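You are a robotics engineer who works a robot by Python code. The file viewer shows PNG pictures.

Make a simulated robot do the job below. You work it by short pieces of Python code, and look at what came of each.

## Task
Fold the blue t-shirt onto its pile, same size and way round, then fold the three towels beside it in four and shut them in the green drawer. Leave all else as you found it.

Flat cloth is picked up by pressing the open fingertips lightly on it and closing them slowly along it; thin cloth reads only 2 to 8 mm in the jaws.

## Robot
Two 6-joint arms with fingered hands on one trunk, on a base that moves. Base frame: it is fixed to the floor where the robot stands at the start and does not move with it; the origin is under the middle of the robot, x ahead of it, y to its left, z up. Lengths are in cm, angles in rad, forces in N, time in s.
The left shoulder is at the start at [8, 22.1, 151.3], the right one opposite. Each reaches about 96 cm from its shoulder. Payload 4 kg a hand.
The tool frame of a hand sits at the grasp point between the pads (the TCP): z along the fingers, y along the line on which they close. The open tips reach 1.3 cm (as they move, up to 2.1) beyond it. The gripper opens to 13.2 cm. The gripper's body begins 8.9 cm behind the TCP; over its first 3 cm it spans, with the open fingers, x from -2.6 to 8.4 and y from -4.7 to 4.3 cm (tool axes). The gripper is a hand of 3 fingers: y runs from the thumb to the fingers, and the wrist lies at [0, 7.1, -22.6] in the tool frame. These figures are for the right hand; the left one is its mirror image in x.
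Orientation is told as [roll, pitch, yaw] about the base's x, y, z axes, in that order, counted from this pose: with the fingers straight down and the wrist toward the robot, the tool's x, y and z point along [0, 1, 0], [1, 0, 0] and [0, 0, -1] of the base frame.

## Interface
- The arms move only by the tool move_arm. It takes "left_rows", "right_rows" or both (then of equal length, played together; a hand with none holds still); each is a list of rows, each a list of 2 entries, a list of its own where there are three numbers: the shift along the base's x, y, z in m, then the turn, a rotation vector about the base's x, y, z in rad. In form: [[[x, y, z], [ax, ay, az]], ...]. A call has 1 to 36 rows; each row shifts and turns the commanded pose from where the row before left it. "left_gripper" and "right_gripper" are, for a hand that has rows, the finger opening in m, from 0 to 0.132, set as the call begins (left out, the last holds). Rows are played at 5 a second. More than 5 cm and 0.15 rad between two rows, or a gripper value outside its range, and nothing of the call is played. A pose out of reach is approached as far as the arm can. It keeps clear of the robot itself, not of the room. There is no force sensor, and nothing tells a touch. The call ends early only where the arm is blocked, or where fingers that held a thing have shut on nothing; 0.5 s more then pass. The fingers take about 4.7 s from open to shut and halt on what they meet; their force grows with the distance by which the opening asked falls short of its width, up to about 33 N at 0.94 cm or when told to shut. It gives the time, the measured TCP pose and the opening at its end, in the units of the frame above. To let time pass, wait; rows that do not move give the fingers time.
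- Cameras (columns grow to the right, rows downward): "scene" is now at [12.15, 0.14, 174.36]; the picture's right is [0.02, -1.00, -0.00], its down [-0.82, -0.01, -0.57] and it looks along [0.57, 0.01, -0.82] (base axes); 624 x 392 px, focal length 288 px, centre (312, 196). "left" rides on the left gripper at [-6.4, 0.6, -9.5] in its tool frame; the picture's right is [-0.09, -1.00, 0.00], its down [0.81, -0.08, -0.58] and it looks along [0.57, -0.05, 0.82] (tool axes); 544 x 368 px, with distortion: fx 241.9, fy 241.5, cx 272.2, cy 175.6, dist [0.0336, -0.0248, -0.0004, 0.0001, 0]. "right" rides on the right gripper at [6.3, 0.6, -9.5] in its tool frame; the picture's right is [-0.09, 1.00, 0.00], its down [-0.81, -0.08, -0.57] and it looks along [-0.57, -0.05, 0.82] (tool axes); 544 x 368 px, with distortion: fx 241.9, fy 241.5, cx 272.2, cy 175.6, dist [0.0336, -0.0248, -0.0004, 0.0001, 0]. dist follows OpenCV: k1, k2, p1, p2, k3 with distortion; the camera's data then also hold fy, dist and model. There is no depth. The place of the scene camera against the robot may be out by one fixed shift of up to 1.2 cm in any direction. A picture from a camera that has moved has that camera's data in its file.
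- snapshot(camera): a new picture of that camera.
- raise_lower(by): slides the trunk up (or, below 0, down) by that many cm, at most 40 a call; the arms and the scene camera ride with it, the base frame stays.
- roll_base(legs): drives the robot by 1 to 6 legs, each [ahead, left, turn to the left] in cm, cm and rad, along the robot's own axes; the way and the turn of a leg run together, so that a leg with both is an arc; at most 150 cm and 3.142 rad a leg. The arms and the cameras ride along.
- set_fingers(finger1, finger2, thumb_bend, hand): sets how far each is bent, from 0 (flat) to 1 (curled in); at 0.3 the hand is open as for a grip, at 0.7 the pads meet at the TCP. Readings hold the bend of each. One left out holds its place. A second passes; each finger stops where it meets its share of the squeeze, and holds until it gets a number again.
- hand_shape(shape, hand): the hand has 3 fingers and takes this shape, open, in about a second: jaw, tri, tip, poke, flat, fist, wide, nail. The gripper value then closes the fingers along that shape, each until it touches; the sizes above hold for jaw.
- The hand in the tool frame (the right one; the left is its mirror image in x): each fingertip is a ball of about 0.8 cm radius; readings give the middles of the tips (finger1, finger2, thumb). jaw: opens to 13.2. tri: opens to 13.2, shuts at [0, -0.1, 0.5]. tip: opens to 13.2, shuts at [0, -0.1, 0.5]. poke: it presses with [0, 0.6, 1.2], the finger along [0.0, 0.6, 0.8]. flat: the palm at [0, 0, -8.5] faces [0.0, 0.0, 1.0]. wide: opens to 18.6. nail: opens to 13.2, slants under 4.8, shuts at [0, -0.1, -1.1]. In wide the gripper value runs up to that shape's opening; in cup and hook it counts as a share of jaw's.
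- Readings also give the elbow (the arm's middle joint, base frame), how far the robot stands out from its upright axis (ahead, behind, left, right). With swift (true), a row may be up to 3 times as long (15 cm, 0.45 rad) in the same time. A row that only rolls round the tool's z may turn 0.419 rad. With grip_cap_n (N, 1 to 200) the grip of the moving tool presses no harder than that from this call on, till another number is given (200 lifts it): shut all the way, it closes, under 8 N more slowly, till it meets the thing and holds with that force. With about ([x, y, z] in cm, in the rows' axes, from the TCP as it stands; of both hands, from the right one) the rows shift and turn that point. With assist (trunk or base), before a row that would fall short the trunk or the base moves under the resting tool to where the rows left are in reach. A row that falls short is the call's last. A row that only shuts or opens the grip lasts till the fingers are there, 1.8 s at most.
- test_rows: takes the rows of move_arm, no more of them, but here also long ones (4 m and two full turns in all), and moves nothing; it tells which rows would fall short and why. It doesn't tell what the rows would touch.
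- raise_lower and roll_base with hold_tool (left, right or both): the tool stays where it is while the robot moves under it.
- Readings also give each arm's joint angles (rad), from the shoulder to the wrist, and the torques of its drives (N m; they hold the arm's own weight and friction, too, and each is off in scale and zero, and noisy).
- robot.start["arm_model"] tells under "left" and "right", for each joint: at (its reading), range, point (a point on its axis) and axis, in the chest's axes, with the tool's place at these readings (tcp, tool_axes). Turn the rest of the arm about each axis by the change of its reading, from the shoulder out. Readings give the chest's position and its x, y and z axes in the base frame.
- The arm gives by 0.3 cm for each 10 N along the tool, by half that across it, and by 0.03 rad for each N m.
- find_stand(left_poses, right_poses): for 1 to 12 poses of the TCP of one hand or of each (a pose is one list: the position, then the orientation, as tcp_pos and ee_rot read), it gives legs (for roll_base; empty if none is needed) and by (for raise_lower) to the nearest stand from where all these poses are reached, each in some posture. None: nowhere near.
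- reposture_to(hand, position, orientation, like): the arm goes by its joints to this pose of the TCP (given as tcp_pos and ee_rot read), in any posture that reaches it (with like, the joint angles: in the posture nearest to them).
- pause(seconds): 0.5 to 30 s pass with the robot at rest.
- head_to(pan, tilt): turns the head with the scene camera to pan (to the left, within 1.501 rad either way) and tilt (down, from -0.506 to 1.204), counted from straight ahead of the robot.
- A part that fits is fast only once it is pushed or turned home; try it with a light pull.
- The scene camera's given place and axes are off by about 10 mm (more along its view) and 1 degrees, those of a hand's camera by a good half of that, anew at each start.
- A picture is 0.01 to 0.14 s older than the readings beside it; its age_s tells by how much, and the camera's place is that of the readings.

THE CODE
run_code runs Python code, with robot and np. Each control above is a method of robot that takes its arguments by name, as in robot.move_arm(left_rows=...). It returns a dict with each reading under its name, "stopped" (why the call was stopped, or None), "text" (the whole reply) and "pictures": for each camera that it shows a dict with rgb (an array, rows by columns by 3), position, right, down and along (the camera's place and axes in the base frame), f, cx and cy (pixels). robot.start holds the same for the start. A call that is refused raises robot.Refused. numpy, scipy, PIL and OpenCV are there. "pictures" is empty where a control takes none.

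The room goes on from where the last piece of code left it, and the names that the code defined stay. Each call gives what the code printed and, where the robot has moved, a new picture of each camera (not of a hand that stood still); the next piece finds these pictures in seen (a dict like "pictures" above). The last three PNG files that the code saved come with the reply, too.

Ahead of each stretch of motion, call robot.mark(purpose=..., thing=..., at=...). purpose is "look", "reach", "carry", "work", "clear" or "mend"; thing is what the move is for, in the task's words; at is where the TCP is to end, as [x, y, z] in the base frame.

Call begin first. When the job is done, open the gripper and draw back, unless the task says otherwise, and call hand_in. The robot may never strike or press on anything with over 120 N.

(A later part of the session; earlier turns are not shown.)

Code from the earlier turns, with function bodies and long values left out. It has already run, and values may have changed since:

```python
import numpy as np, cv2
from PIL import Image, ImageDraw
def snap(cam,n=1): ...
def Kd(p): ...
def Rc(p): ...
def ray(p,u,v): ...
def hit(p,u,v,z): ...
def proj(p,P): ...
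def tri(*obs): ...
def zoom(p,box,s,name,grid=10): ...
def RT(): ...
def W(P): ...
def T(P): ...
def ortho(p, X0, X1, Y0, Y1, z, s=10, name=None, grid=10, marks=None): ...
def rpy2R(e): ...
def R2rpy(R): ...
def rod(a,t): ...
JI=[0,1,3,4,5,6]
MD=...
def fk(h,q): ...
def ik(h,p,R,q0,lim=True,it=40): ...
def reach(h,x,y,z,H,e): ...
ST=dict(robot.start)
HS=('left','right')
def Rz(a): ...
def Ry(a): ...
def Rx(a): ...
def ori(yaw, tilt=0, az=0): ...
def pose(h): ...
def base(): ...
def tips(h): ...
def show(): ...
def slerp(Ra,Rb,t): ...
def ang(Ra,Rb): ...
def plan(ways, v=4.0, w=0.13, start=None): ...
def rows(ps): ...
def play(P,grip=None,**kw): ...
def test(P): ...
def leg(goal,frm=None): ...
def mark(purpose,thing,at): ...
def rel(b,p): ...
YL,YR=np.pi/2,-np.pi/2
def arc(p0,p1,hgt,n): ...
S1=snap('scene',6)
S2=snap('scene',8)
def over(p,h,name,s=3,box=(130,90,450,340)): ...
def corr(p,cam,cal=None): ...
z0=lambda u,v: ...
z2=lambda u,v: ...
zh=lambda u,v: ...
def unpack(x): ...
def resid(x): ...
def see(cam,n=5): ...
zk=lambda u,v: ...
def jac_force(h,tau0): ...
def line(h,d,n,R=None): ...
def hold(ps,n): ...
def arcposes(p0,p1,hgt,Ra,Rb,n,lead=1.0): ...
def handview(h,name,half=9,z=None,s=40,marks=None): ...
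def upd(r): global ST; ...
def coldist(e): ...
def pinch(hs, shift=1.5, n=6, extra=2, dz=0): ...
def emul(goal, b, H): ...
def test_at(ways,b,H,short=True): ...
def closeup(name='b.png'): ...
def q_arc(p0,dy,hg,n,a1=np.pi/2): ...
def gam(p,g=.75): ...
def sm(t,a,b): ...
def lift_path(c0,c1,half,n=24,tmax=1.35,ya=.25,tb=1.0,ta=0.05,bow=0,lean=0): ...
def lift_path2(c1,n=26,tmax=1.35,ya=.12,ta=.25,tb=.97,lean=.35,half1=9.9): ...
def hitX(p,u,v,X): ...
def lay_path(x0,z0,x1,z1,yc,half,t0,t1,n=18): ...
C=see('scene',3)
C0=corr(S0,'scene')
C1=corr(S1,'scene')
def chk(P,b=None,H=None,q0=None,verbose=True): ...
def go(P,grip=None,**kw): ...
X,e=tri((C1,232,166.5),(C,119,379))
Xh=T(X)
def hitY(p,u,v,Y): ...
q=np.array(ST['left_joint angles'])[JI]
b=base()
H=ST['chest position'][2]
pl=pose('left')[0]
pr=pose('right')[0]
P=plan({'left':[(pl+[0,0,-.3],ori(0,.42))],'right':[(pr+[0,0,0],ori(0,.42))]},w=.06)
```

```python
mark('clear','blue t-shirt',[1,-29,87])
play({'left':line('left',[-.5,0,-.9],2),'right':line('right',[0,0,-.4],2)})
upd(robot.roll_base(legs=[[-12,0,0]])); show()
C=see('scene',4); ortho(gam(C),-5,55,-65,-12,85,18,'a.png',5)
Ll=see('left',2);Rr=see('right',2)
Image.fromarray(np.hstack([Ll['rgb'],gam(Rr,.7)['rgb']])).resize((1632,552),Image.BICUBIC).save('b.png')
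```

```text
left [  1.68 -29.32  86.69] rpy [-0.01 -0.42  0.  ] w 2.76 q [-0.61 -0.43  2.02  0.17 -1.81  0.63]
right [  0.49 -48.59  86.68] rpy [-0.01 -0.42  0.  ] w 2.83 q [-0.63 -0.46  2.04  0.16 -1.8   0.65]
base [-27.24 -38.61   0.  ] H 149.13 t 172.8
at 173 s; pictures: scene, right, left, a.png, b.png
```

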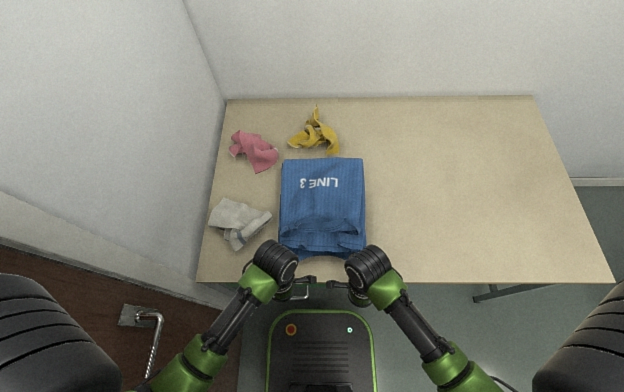

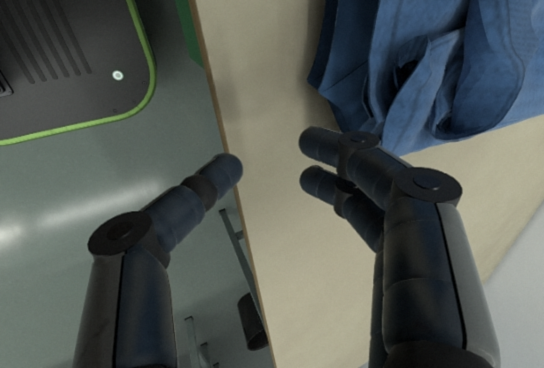

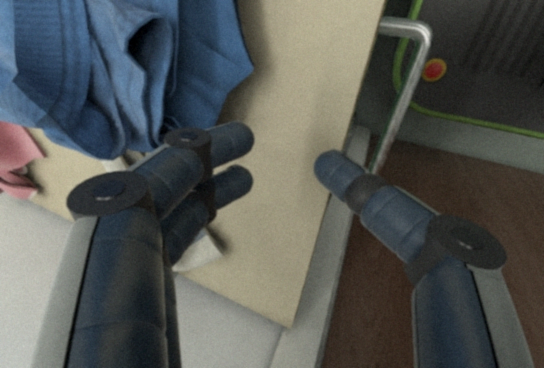

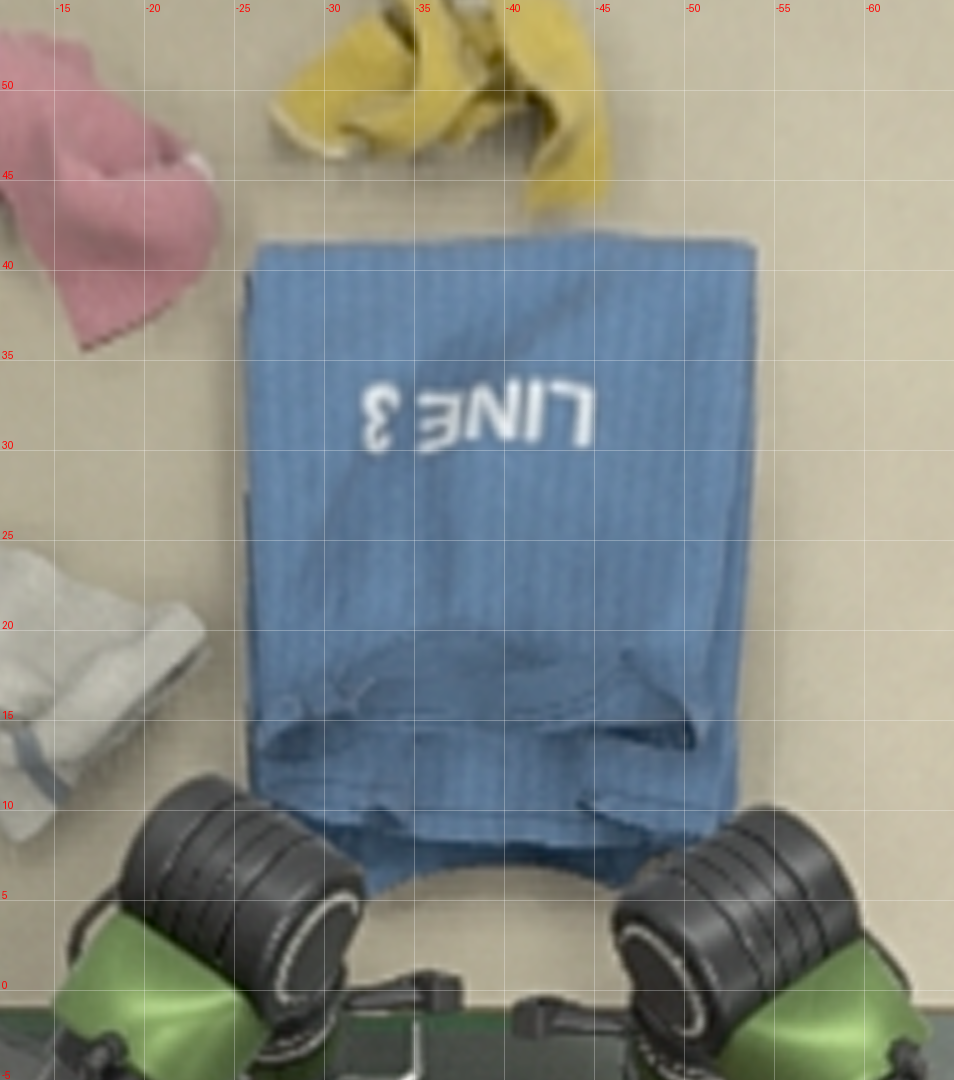

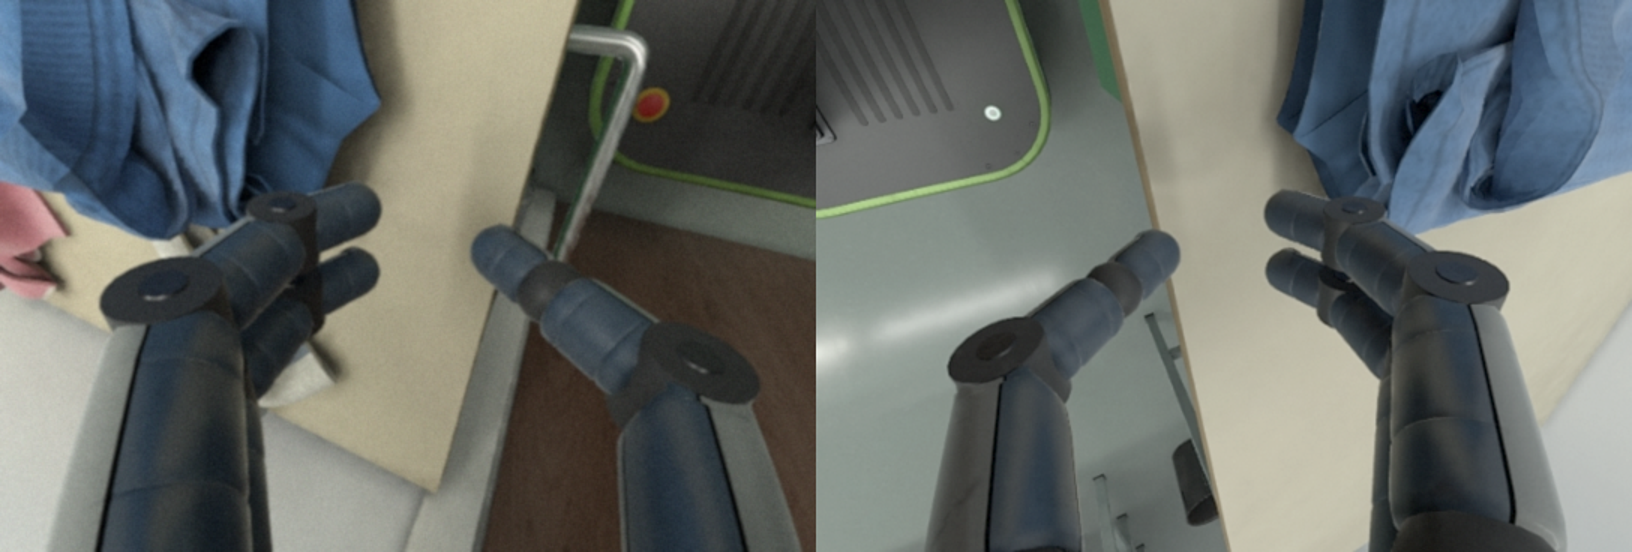

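```python
mark('work','blue t-shirt',[7,-39.3,85.5])
P=plan({'left':[([2,-24,89],ori(.3,.42)),([3,-20,92],ori(.7,.42)),([3,-20,92],ori(.7,.42))],'right':[([7,-46,91],ori(-.5,.42)),([20,-39.8,91],ori(YR+.1,.15)),([22,-39.3,87.5],ori(YR))]},v=[3.5,3.5,1.5])
go(P,{'right':10}); show()
tau0={h:np.array(ST[h+'_joint torques']) for h in HS}
Rr=see('right',2); C=see('scene',2)
Image.fromarray(gam(Rr,.7)['rgb']).resize((1088,736),Image.BICUBIC).save('b.png')
ortho(gam(Rr,.7),5,30,-54,-24,85.3,30,'a.png',2,marks=list(tips('right')));
```

```text
left NOT OK err 0.01 margin 0.18 (j5) step 0.09 elbow z 113 Y -10 col 9.2 wrist Y -15 X -1  q [ 0.05 -0.55  2.22  0.43 -1.82  0.63]
  right OK err 0.00 margin 0.21 (j5) step 0.11 elbow z 111 Y -58 col 14.4 wrist Y -46 X 22  q [-0.33  0.15  1.45  0.67 -1.39  1.85]
Traceback (most recent call last):
  File "code66", line 4, in <module>
    go(P,{'right':10}); show()
    ~~^^^^^^^^^^^^^^^^
  File "code62", line 18, in go
    r=chk(P); assert all(r[h][5] for h in P),'path not ok'
                     ~~~^^^^^^^^^^^^^^^^^^^^
AssertionError: path not ok
at 173 s; pictures: none, as the robot has not moved
```

```python
chk({'left':P['left'][2:]}); test(P)
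play(P,{'right':10}); show()
tau0={h:np.array(ST[h+'_joint torques']) for h in HS}
Rr=see('right',2); C=see('scene',2)
Image.fromarray(gam(Rr,.7)['rgb']).resize((1088,736),Image.BICUBIC).save('b.png')
ortho(gam(Rr,.7),5,30,-54,-24,85.3,30,'a.png',2,marks=list(tips('right')));
```

```text
left NOT OK err 0.01 margin 0.18 (j5) step 0.09 elbow z 114 Y -10 col 9.2 wrist Y -15 X -1  q [ 0.05 -0.55  2.22  0.43 -1.82  0.63]
every row is in reach
left fingertips at the last pose, as now bent (base frame): [[86.5, 5.7, 92.6], [85.4, 7.8, 92.0], [82.4, 4.4, 91.0]]
right fingertips at the last pose, as now bent (base frame): [[100.5, -18.8, 87.1], [98.1, -18.4, 87.1], [100.0, -14.0, 87.2]]
left [  2.96 -19.97  92.07] rpy [-0.28 -0.32  0.74] w 2.76 q [ 0.06 -0.56  2.23  0.43 -1.82  0.62]
right [ 21.97 -39.25  87.48] rpy [-0.   -0.   -1.57] w 10.06 q [-0.34  0.15  1.46  0.66 -1.39  1.86]
base [-27.25 -38.61   0.  ] H 149.13 t 176.8
at 177 s; pictures: scene, right, left, b.png, a.png
```

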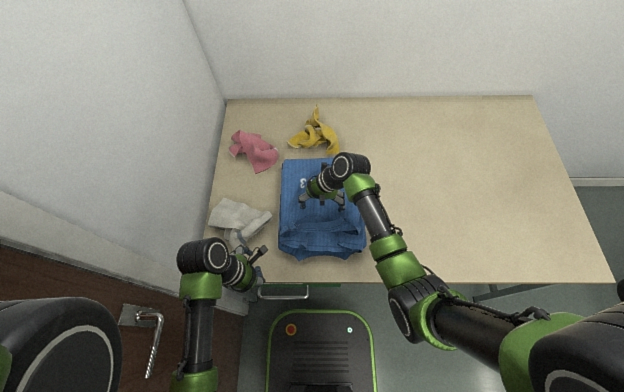

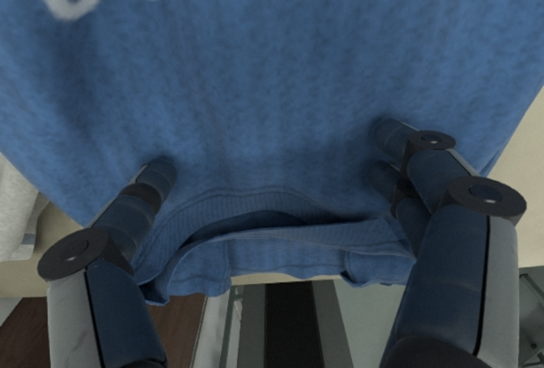

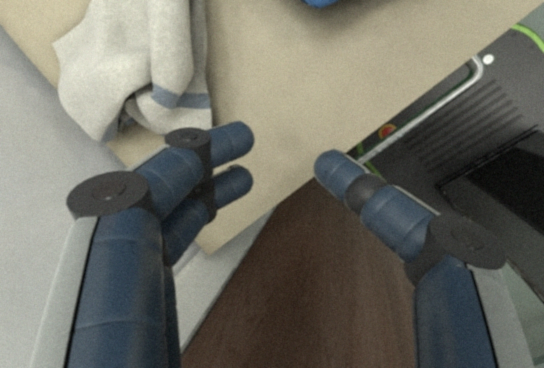

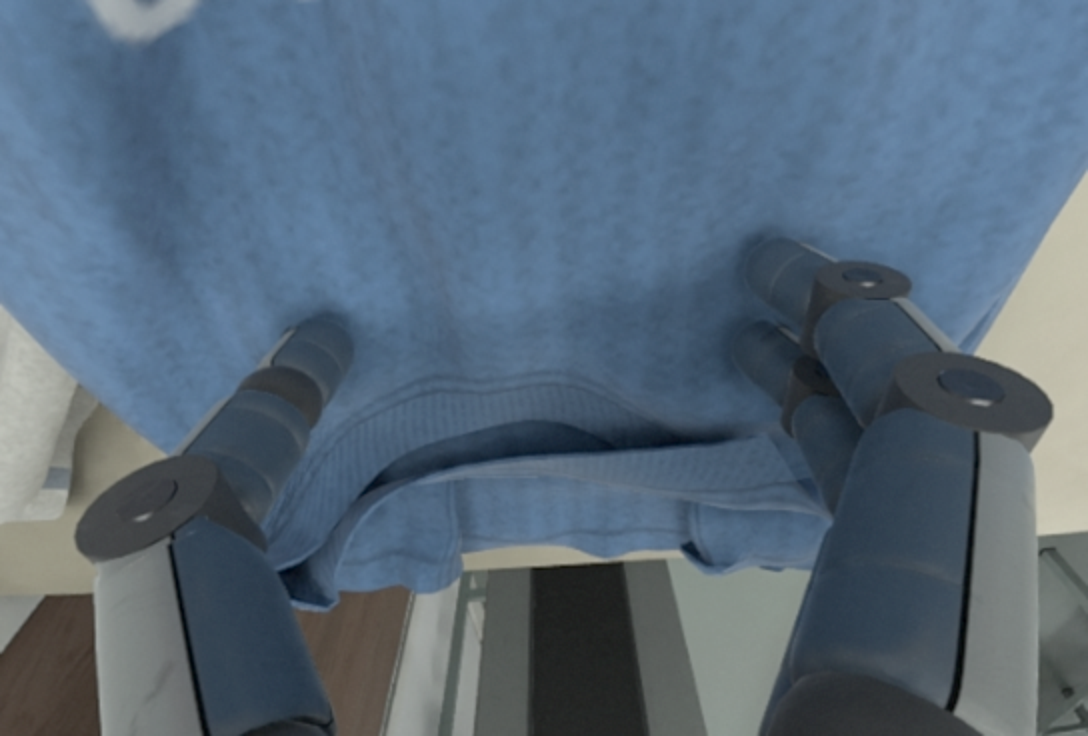

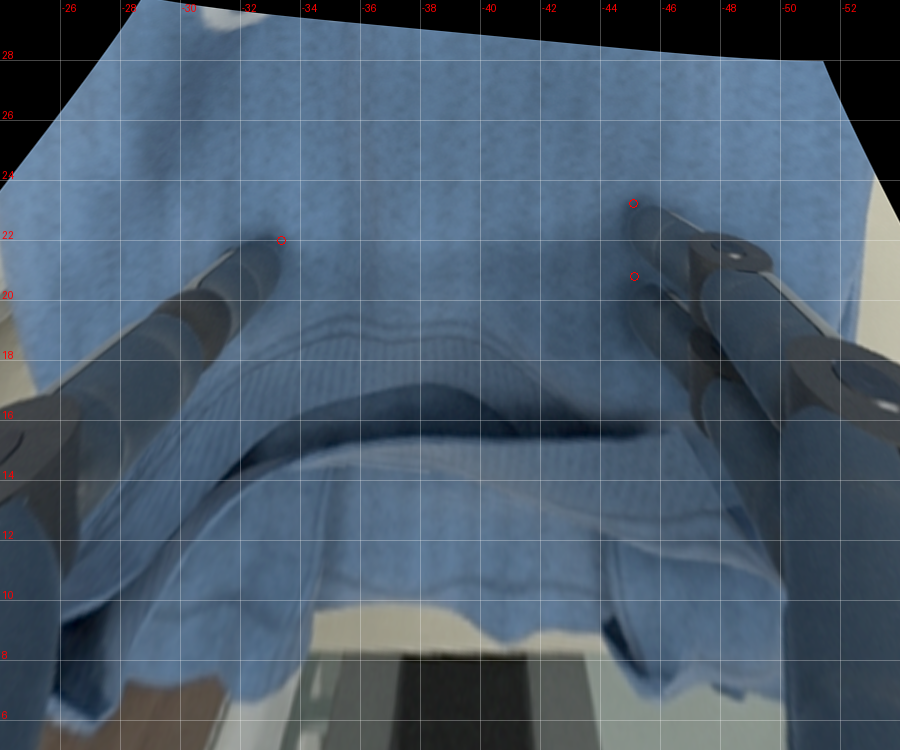

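```python
P=plan({'right':[([21,-39.3,86.3],ori(YR)),([13,-39.3,86.2],ori(YR)),([5,-39.3,85.7],ori(YR,.05)),([1,-42,89],ori(YR,.3))]},v=[.8,1.1,1.3,2.5]); go(P); show()
C=see('scene',4); ortho(gam(C),-5,55,-65,-12,85.5,18,'a.png',5)
```

```text
right OK err 0.01 margin 0.47 (j3) step 0.10 elbow z 111 Y -58 col 14.9 wrist Y -46 X 22  q [-0.7  -0.55  2.09  0.45 -0.92  2.01]
left [  2.85 -20.01  92.12] rpy [-0.28 -0.32  0.74] w 2.76 q [ 0.06 -0.56  2.23  0.43 -1.82  0.62]
right [  0.85 -42.1   89.16] rpy [ 0.3   0.   -1.57] w 10.03 q [-0.72 -0.55  2.1   0.43 -0.91  2.03]
base [-27.25 -38.61   0.  ] H 149.13 t 181.4
at 181 s; pictures: scene, right, a.png
```

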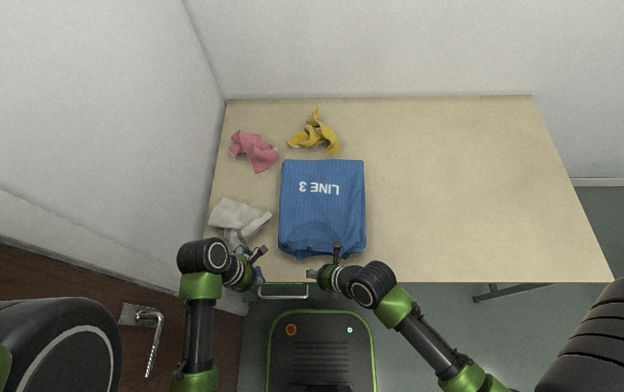

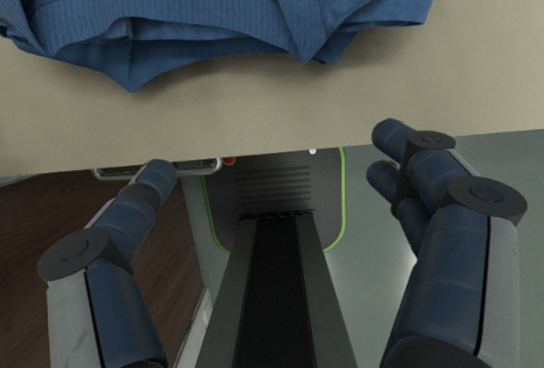

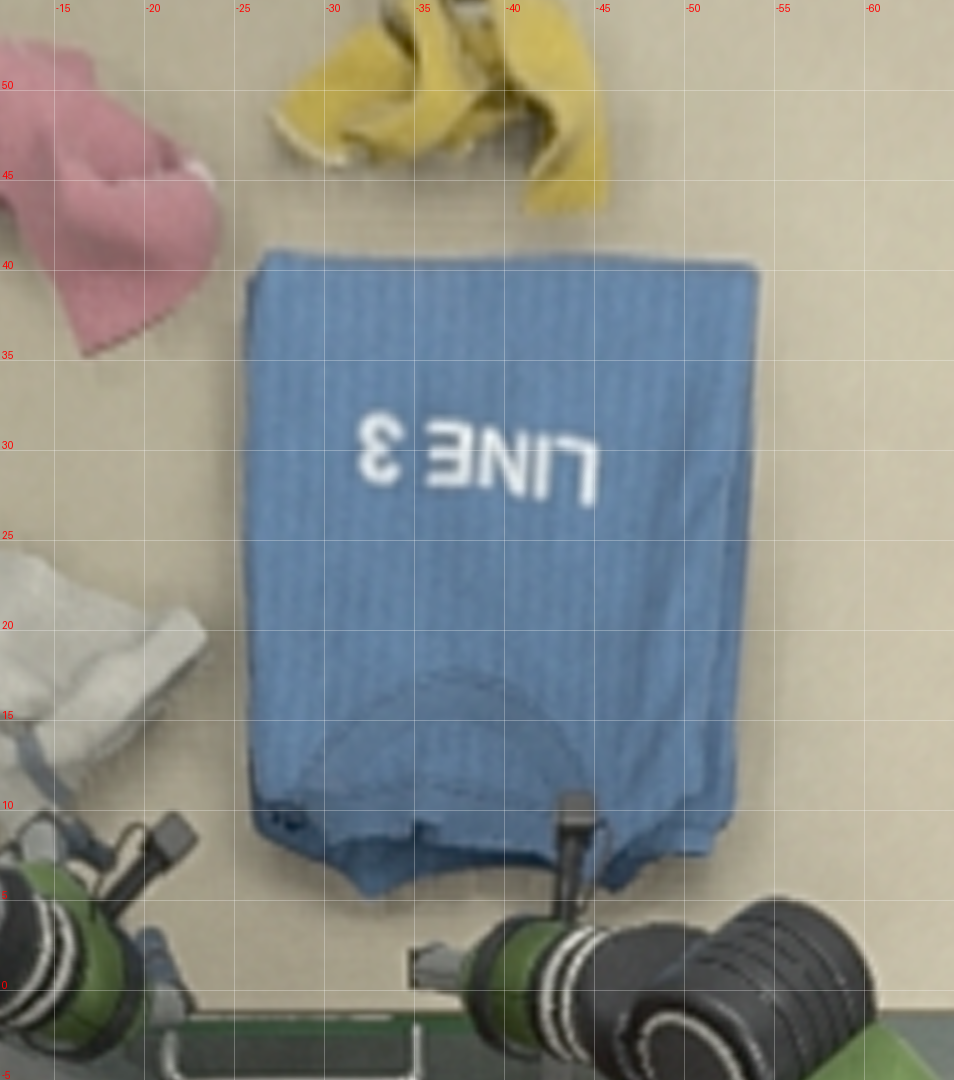

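```python
CS=see('scene',16); zoom(gam(CS,.9),(200,95,380,275),8,'a.png',10)
Ll=see('left',6); zoom(Ll,(30,0,270,180),5,'b.png',20)
zoom(corr(S2,'scene'),(35,120,215,295),8,'c.png',10)
```

```text
at 181 s; pictures: a.png, b.png, c.png
```

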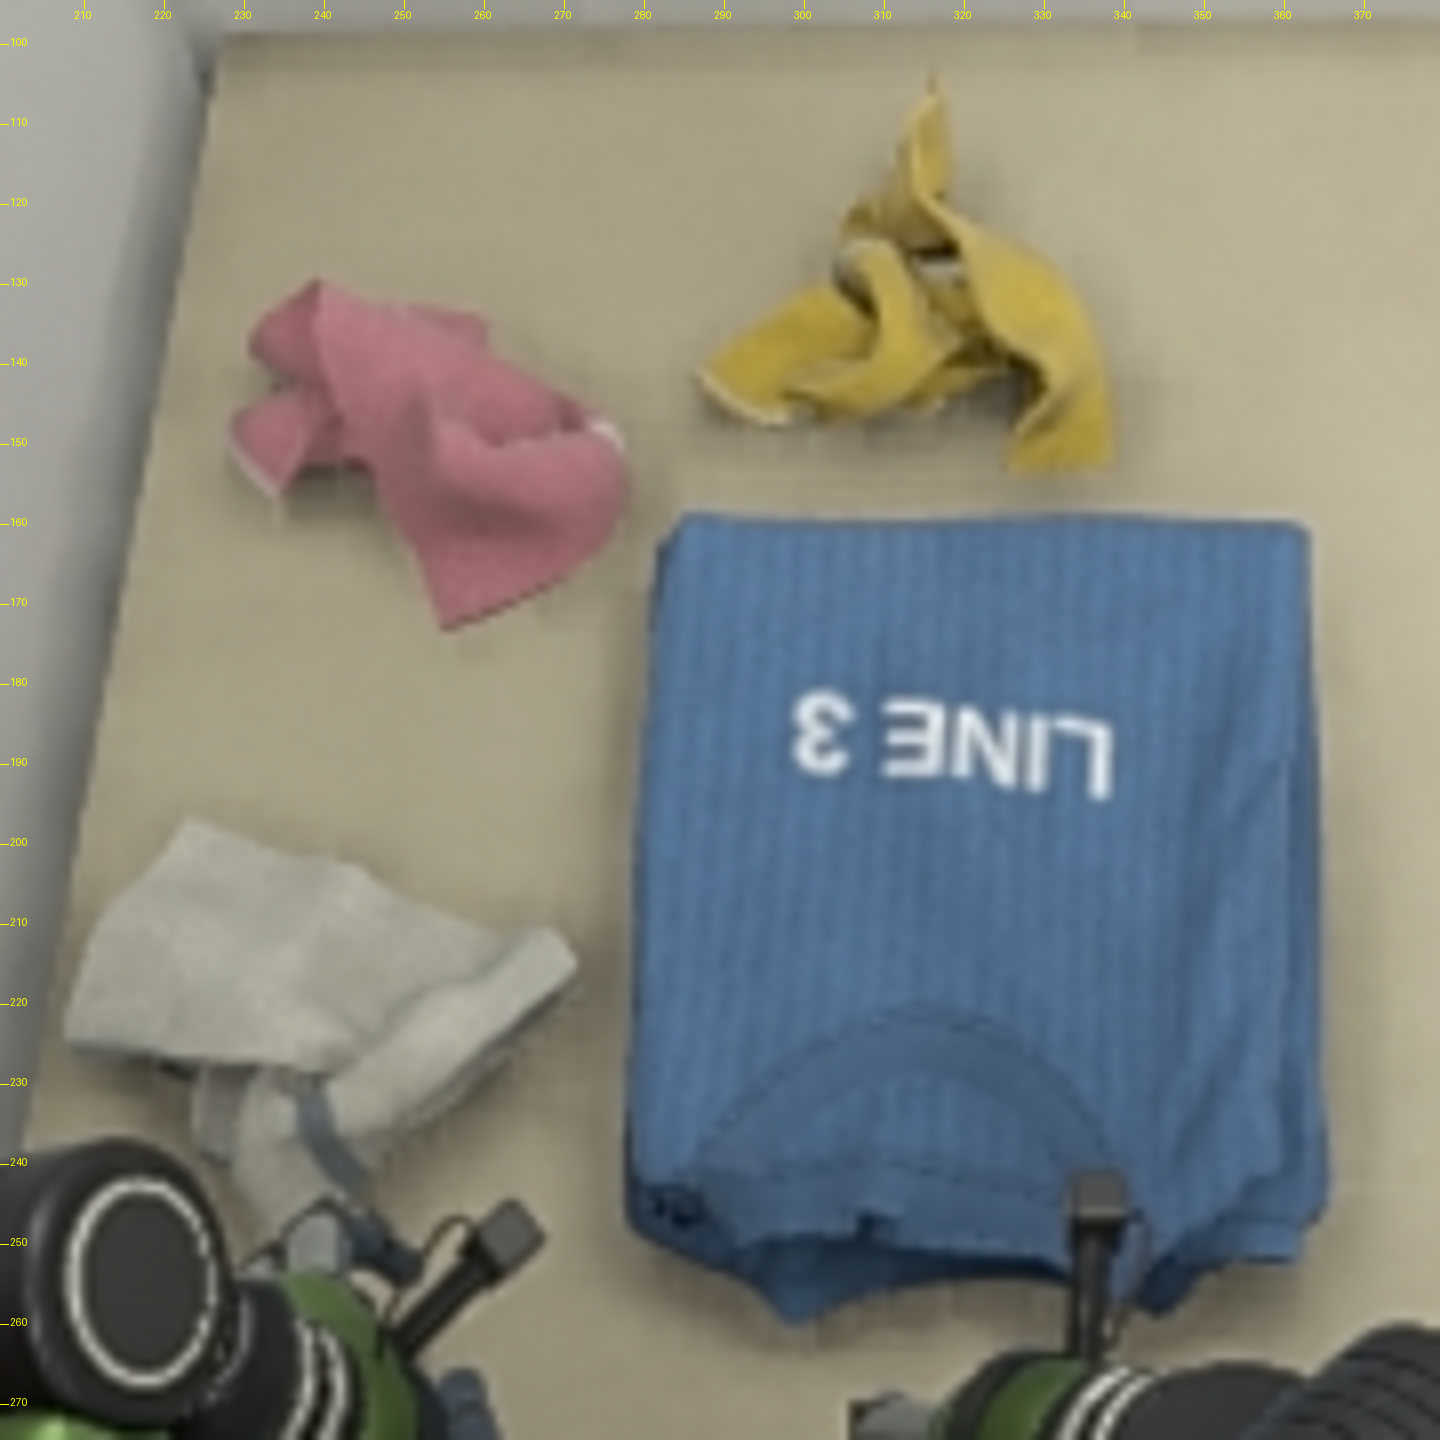

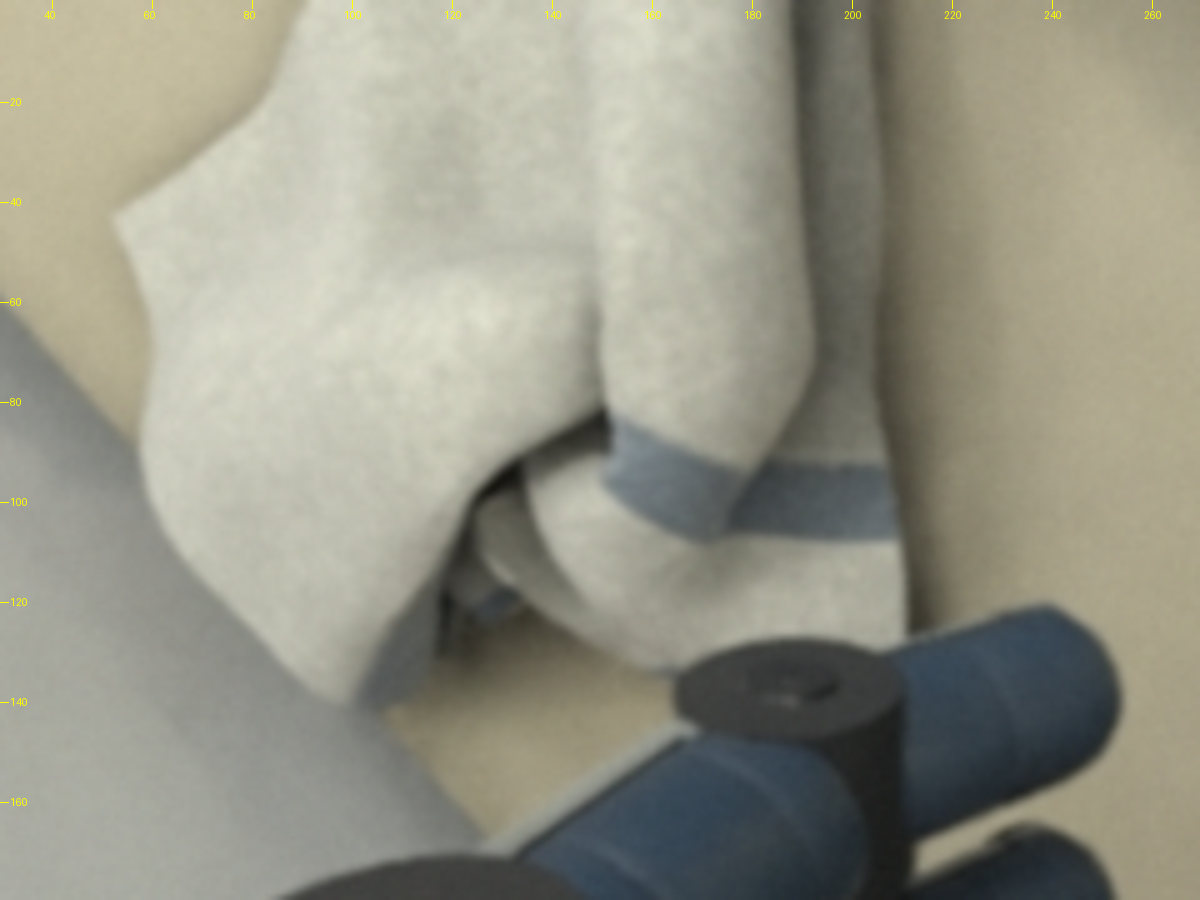

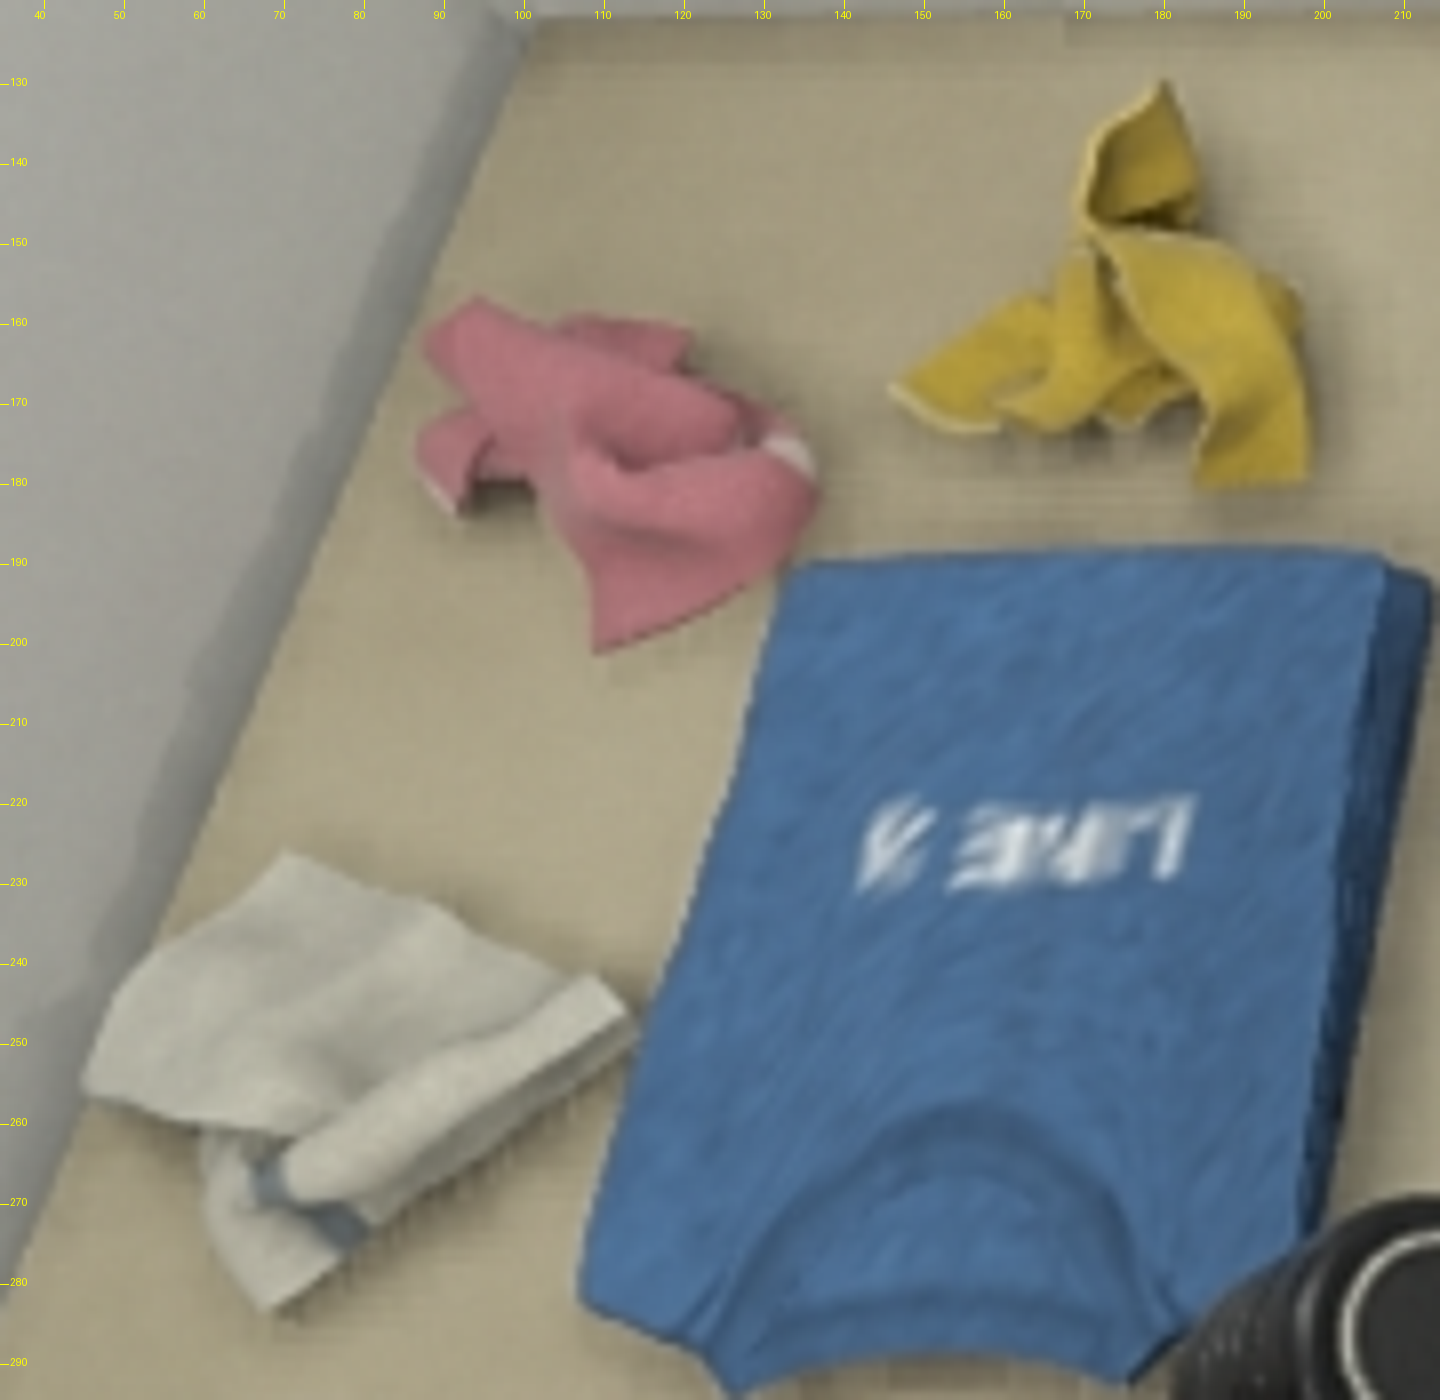

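```python
C1=corr(S1,'scene'); C2=corr(S2,'scene')
zoom(gam(CS,.7),(230,270,350,310),12,'a.png',10)
for n,o in dict(hL=[(C1,303.2,205.7),(CS,260,297.5)],hR=[(C1,340.5,211.2),(CS,308,297.5)],pink=[(CS,255,173),(C2,109,201),(C0,*z0(292,288))],white=[(CS,223,196.7),(C2,70.2,225.7),(Ll,52,42.5)],white2=[(C2,68,283.5),(C0,*z0(211,465))],ytip=[(CS,316,103.5),(C2,180,129.3)],yR=[(CS,338.3,152.8),(C2,198,180)],yL=[(CS,325.3,153.2),(C2,184,180.3)],yLL=[(CS,286.7,141.5),(C2,145.5,167.5)]).items():
    X,e=tri(*o); print(n,T(X),e)
for X in (0,1,2): print(X,hitX(C1,280.5,199.5,X),hitX(C1,366.6,212.3,X),hitX(C1,304.5,198.5,X),hitX(C1,341,204,X))
```

```text
hL [ -3.93 -19.05  72.19] [0.23, 0.23]
hR [ -3.88 -34.75  72.12] [0.21, 0.21]
pink [ 38.34 -15.27  80.36] [0.1, 0.08, 0.15]
white [28.27 -5.71 81.9 ] [0.32, 0.26, 0.27]
white2 [  9.27 -11.93  81.17] [0.12, 0.12]
ytip [ 66.28 -37.78  85.73] [0.09, 0.09]
yR [ 47.01 -46.12  80.06] [0.1, 0.1]
yL [ 46.54 -41.19  80.64] [0.05, 0.05]
yLL [ 50.88 -26.64  82.53] [0.11, 0.11]
0 [ 0.   -7.57 68.25] [  0.   -45.5   67.98] [  0.   -18.58  71.82] [  0.   -34.28  71.6 ]
1 [ 1.   -7.13 66.65] [  1.   -45.64  66.37] [  1.   -18.31  70.27] [  1.   -34.25  70.05]
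2 [ 2.   -6.7  65.05] [  2.   -45.78  64.77] [  2.   -18.03  68.73] [  2.   -34.22  68.5 ]
at 181 s; pictures: a.png
```

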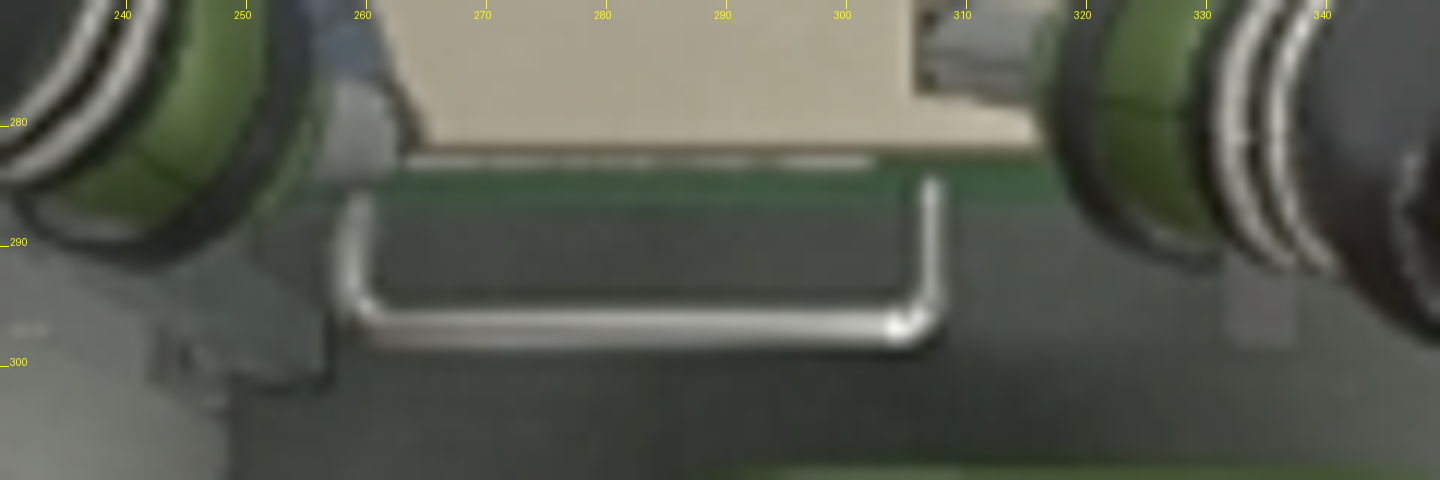

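```python
mark('reach','yellow towel',[48,-45,82])
upd(robot.roll_base(legs=[leg([-11,-53,0])])); show()
P=plan({'left':[([35,-27,96],ori(1.3,.5)),([54,-29,95],ori(YL,.6))],'right':[([30,-53,94],ori(YR,.4)),([49,-47,92],ori(YR,.5))]},v=4.5)
go(P,{'left':5,'right':3}); show()
Ll=see('left',4);Rr=see('right',4);CS=see('scene',6)
Image.fromarray(Ll['rgb']).resize((1360,920),Image.BICUBIC).save('a.png');Image.fromarray(gam(Rr,.8)['rgb']).resize((1360,920),Image.BICUBIC).save('b.png')
```

```text
left [ 19.2  -34.47  92.09] rpy [-0.28 -0.32  0.74] w 2.76 q [ 0.07 -0.55  2.23  0.43 -1.83  0.62]
right [ 17.15 -56.52  89.12] rpy [ 0.3   0.   -1.57] w 10.03 q [-0.72 -0.55  2.1   0.43 -0.91  2.03]
base [-10.98 -52.99   0.01] H 149.13 t 183.6
  left OK err 0.01 margin 0.15 (j5) step 0.12 elbow z 111 Y -29 col 7.9 wrist Y -20 X 41  q [ 0.19  0.19  1.5   0.82 -1.35  1.11]
  right OK err 0.01 margin 0.47 (j3) step 0.15 elbow z 111 Y -70 col 15.1 wrist Y -54 X 38  q [-0.47  0.22  1.42  0.52 -0.96  1.71]
left [ 54.04 -28.83  94.91] rpy [-0.6   0.    1.57] w 4.94 q [ 0.21  0.18  1.52  0.83 -1.36  1.1 ]
right [ 49.05 -46.86  91.99] rpy [ 0.5  -0.   -1.57] w 3.14 q [-0.48  0.22  1.42  0.51 -0.96  1.72]
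base [-10.99 -52.98   0.01] H 149.13 t 186.8
at 187 s; pictures: scene, right, left, a.png, b.png
```

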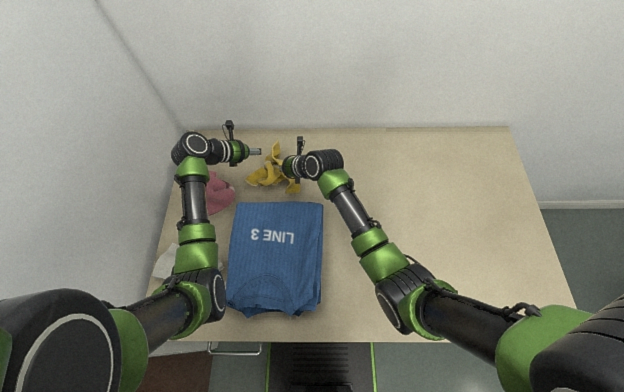

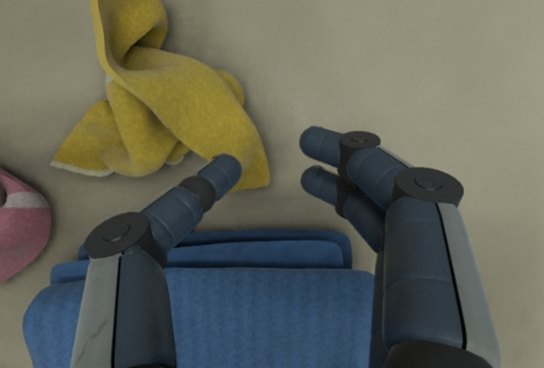

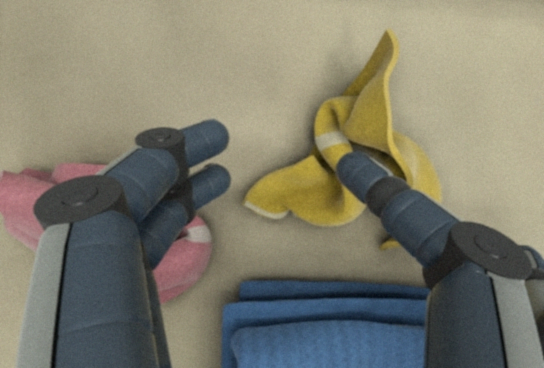

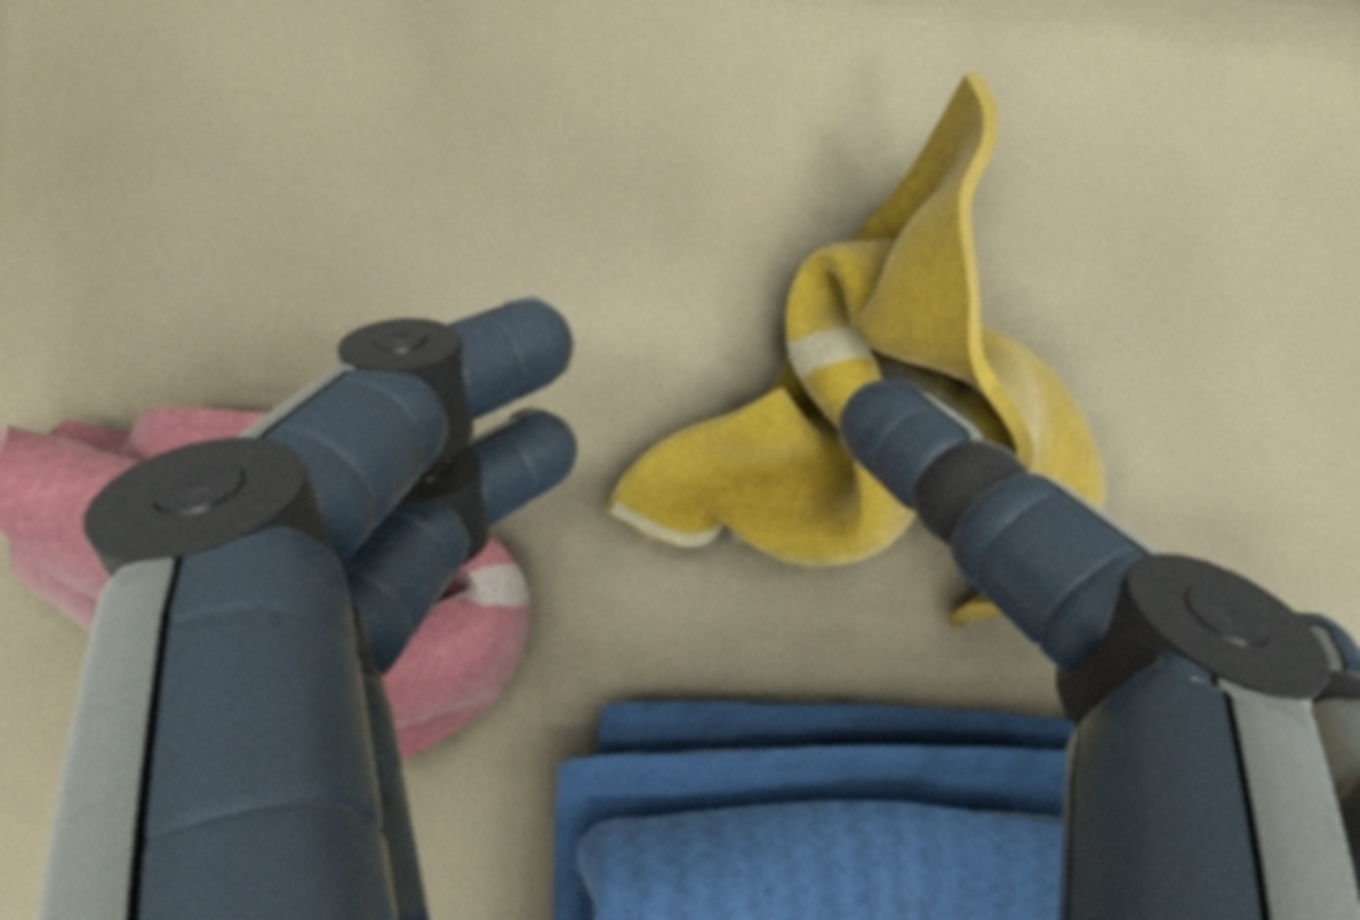

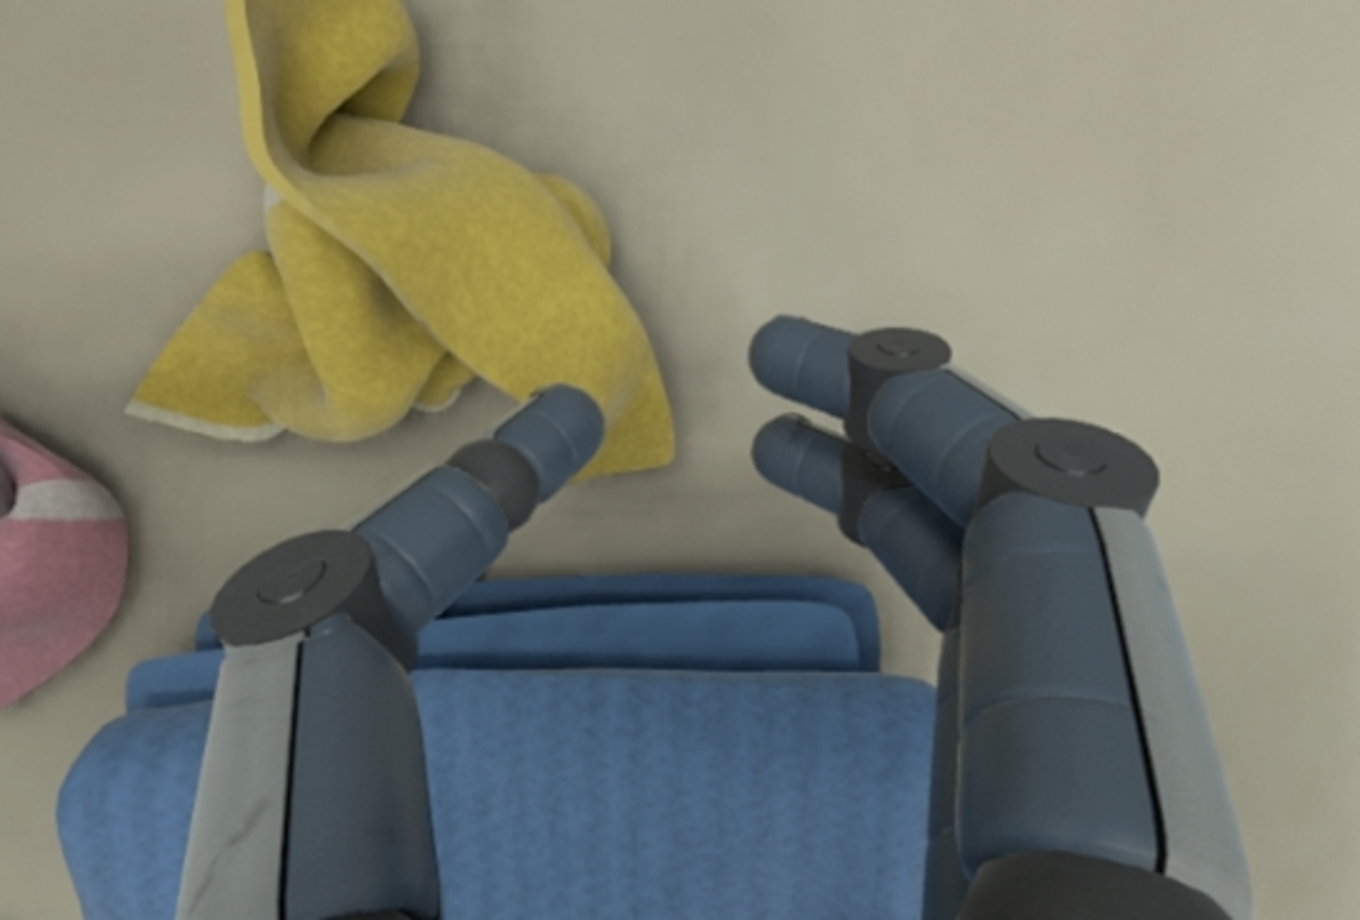

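```python
def crop3(p,P,half,S=500):
    uv=proj(p,W(P))[0]; d=(W(P)-p['position'])@p['along']; r=half*p['f']/d
    M=np.array([[S/(2*r),0,S/2-uv[0]*S/(2*r)],[0,S/(2*r),S/2-uv[1]*S/(2*r)]]); return cv2.warpAffine(p['rgb'],M,(S,S),flags=cv2.INTER_CUBIC)
Pt=[49,-43,82]
a=np.hstack([crop3(p,Pt,8) for p in (C0,C2,CS)]); b=np.hstack([crop3(p,Pt,8) for p in (Ll,gam(Rr,.8),seen['scene'])])
Image.fromarray(np.vstack([a,b])).save('a.png')
X,e=tri((Ll,975/2.5-.5,73/2.5-.5),(C2,180,129.3),(C0,*z0(503,123))); print(T(X),e)
```

```text
[ 66.24 -37.66  86.04] [0.37, 0.34, 0.5]
at 187 s; pictures: a.png
```

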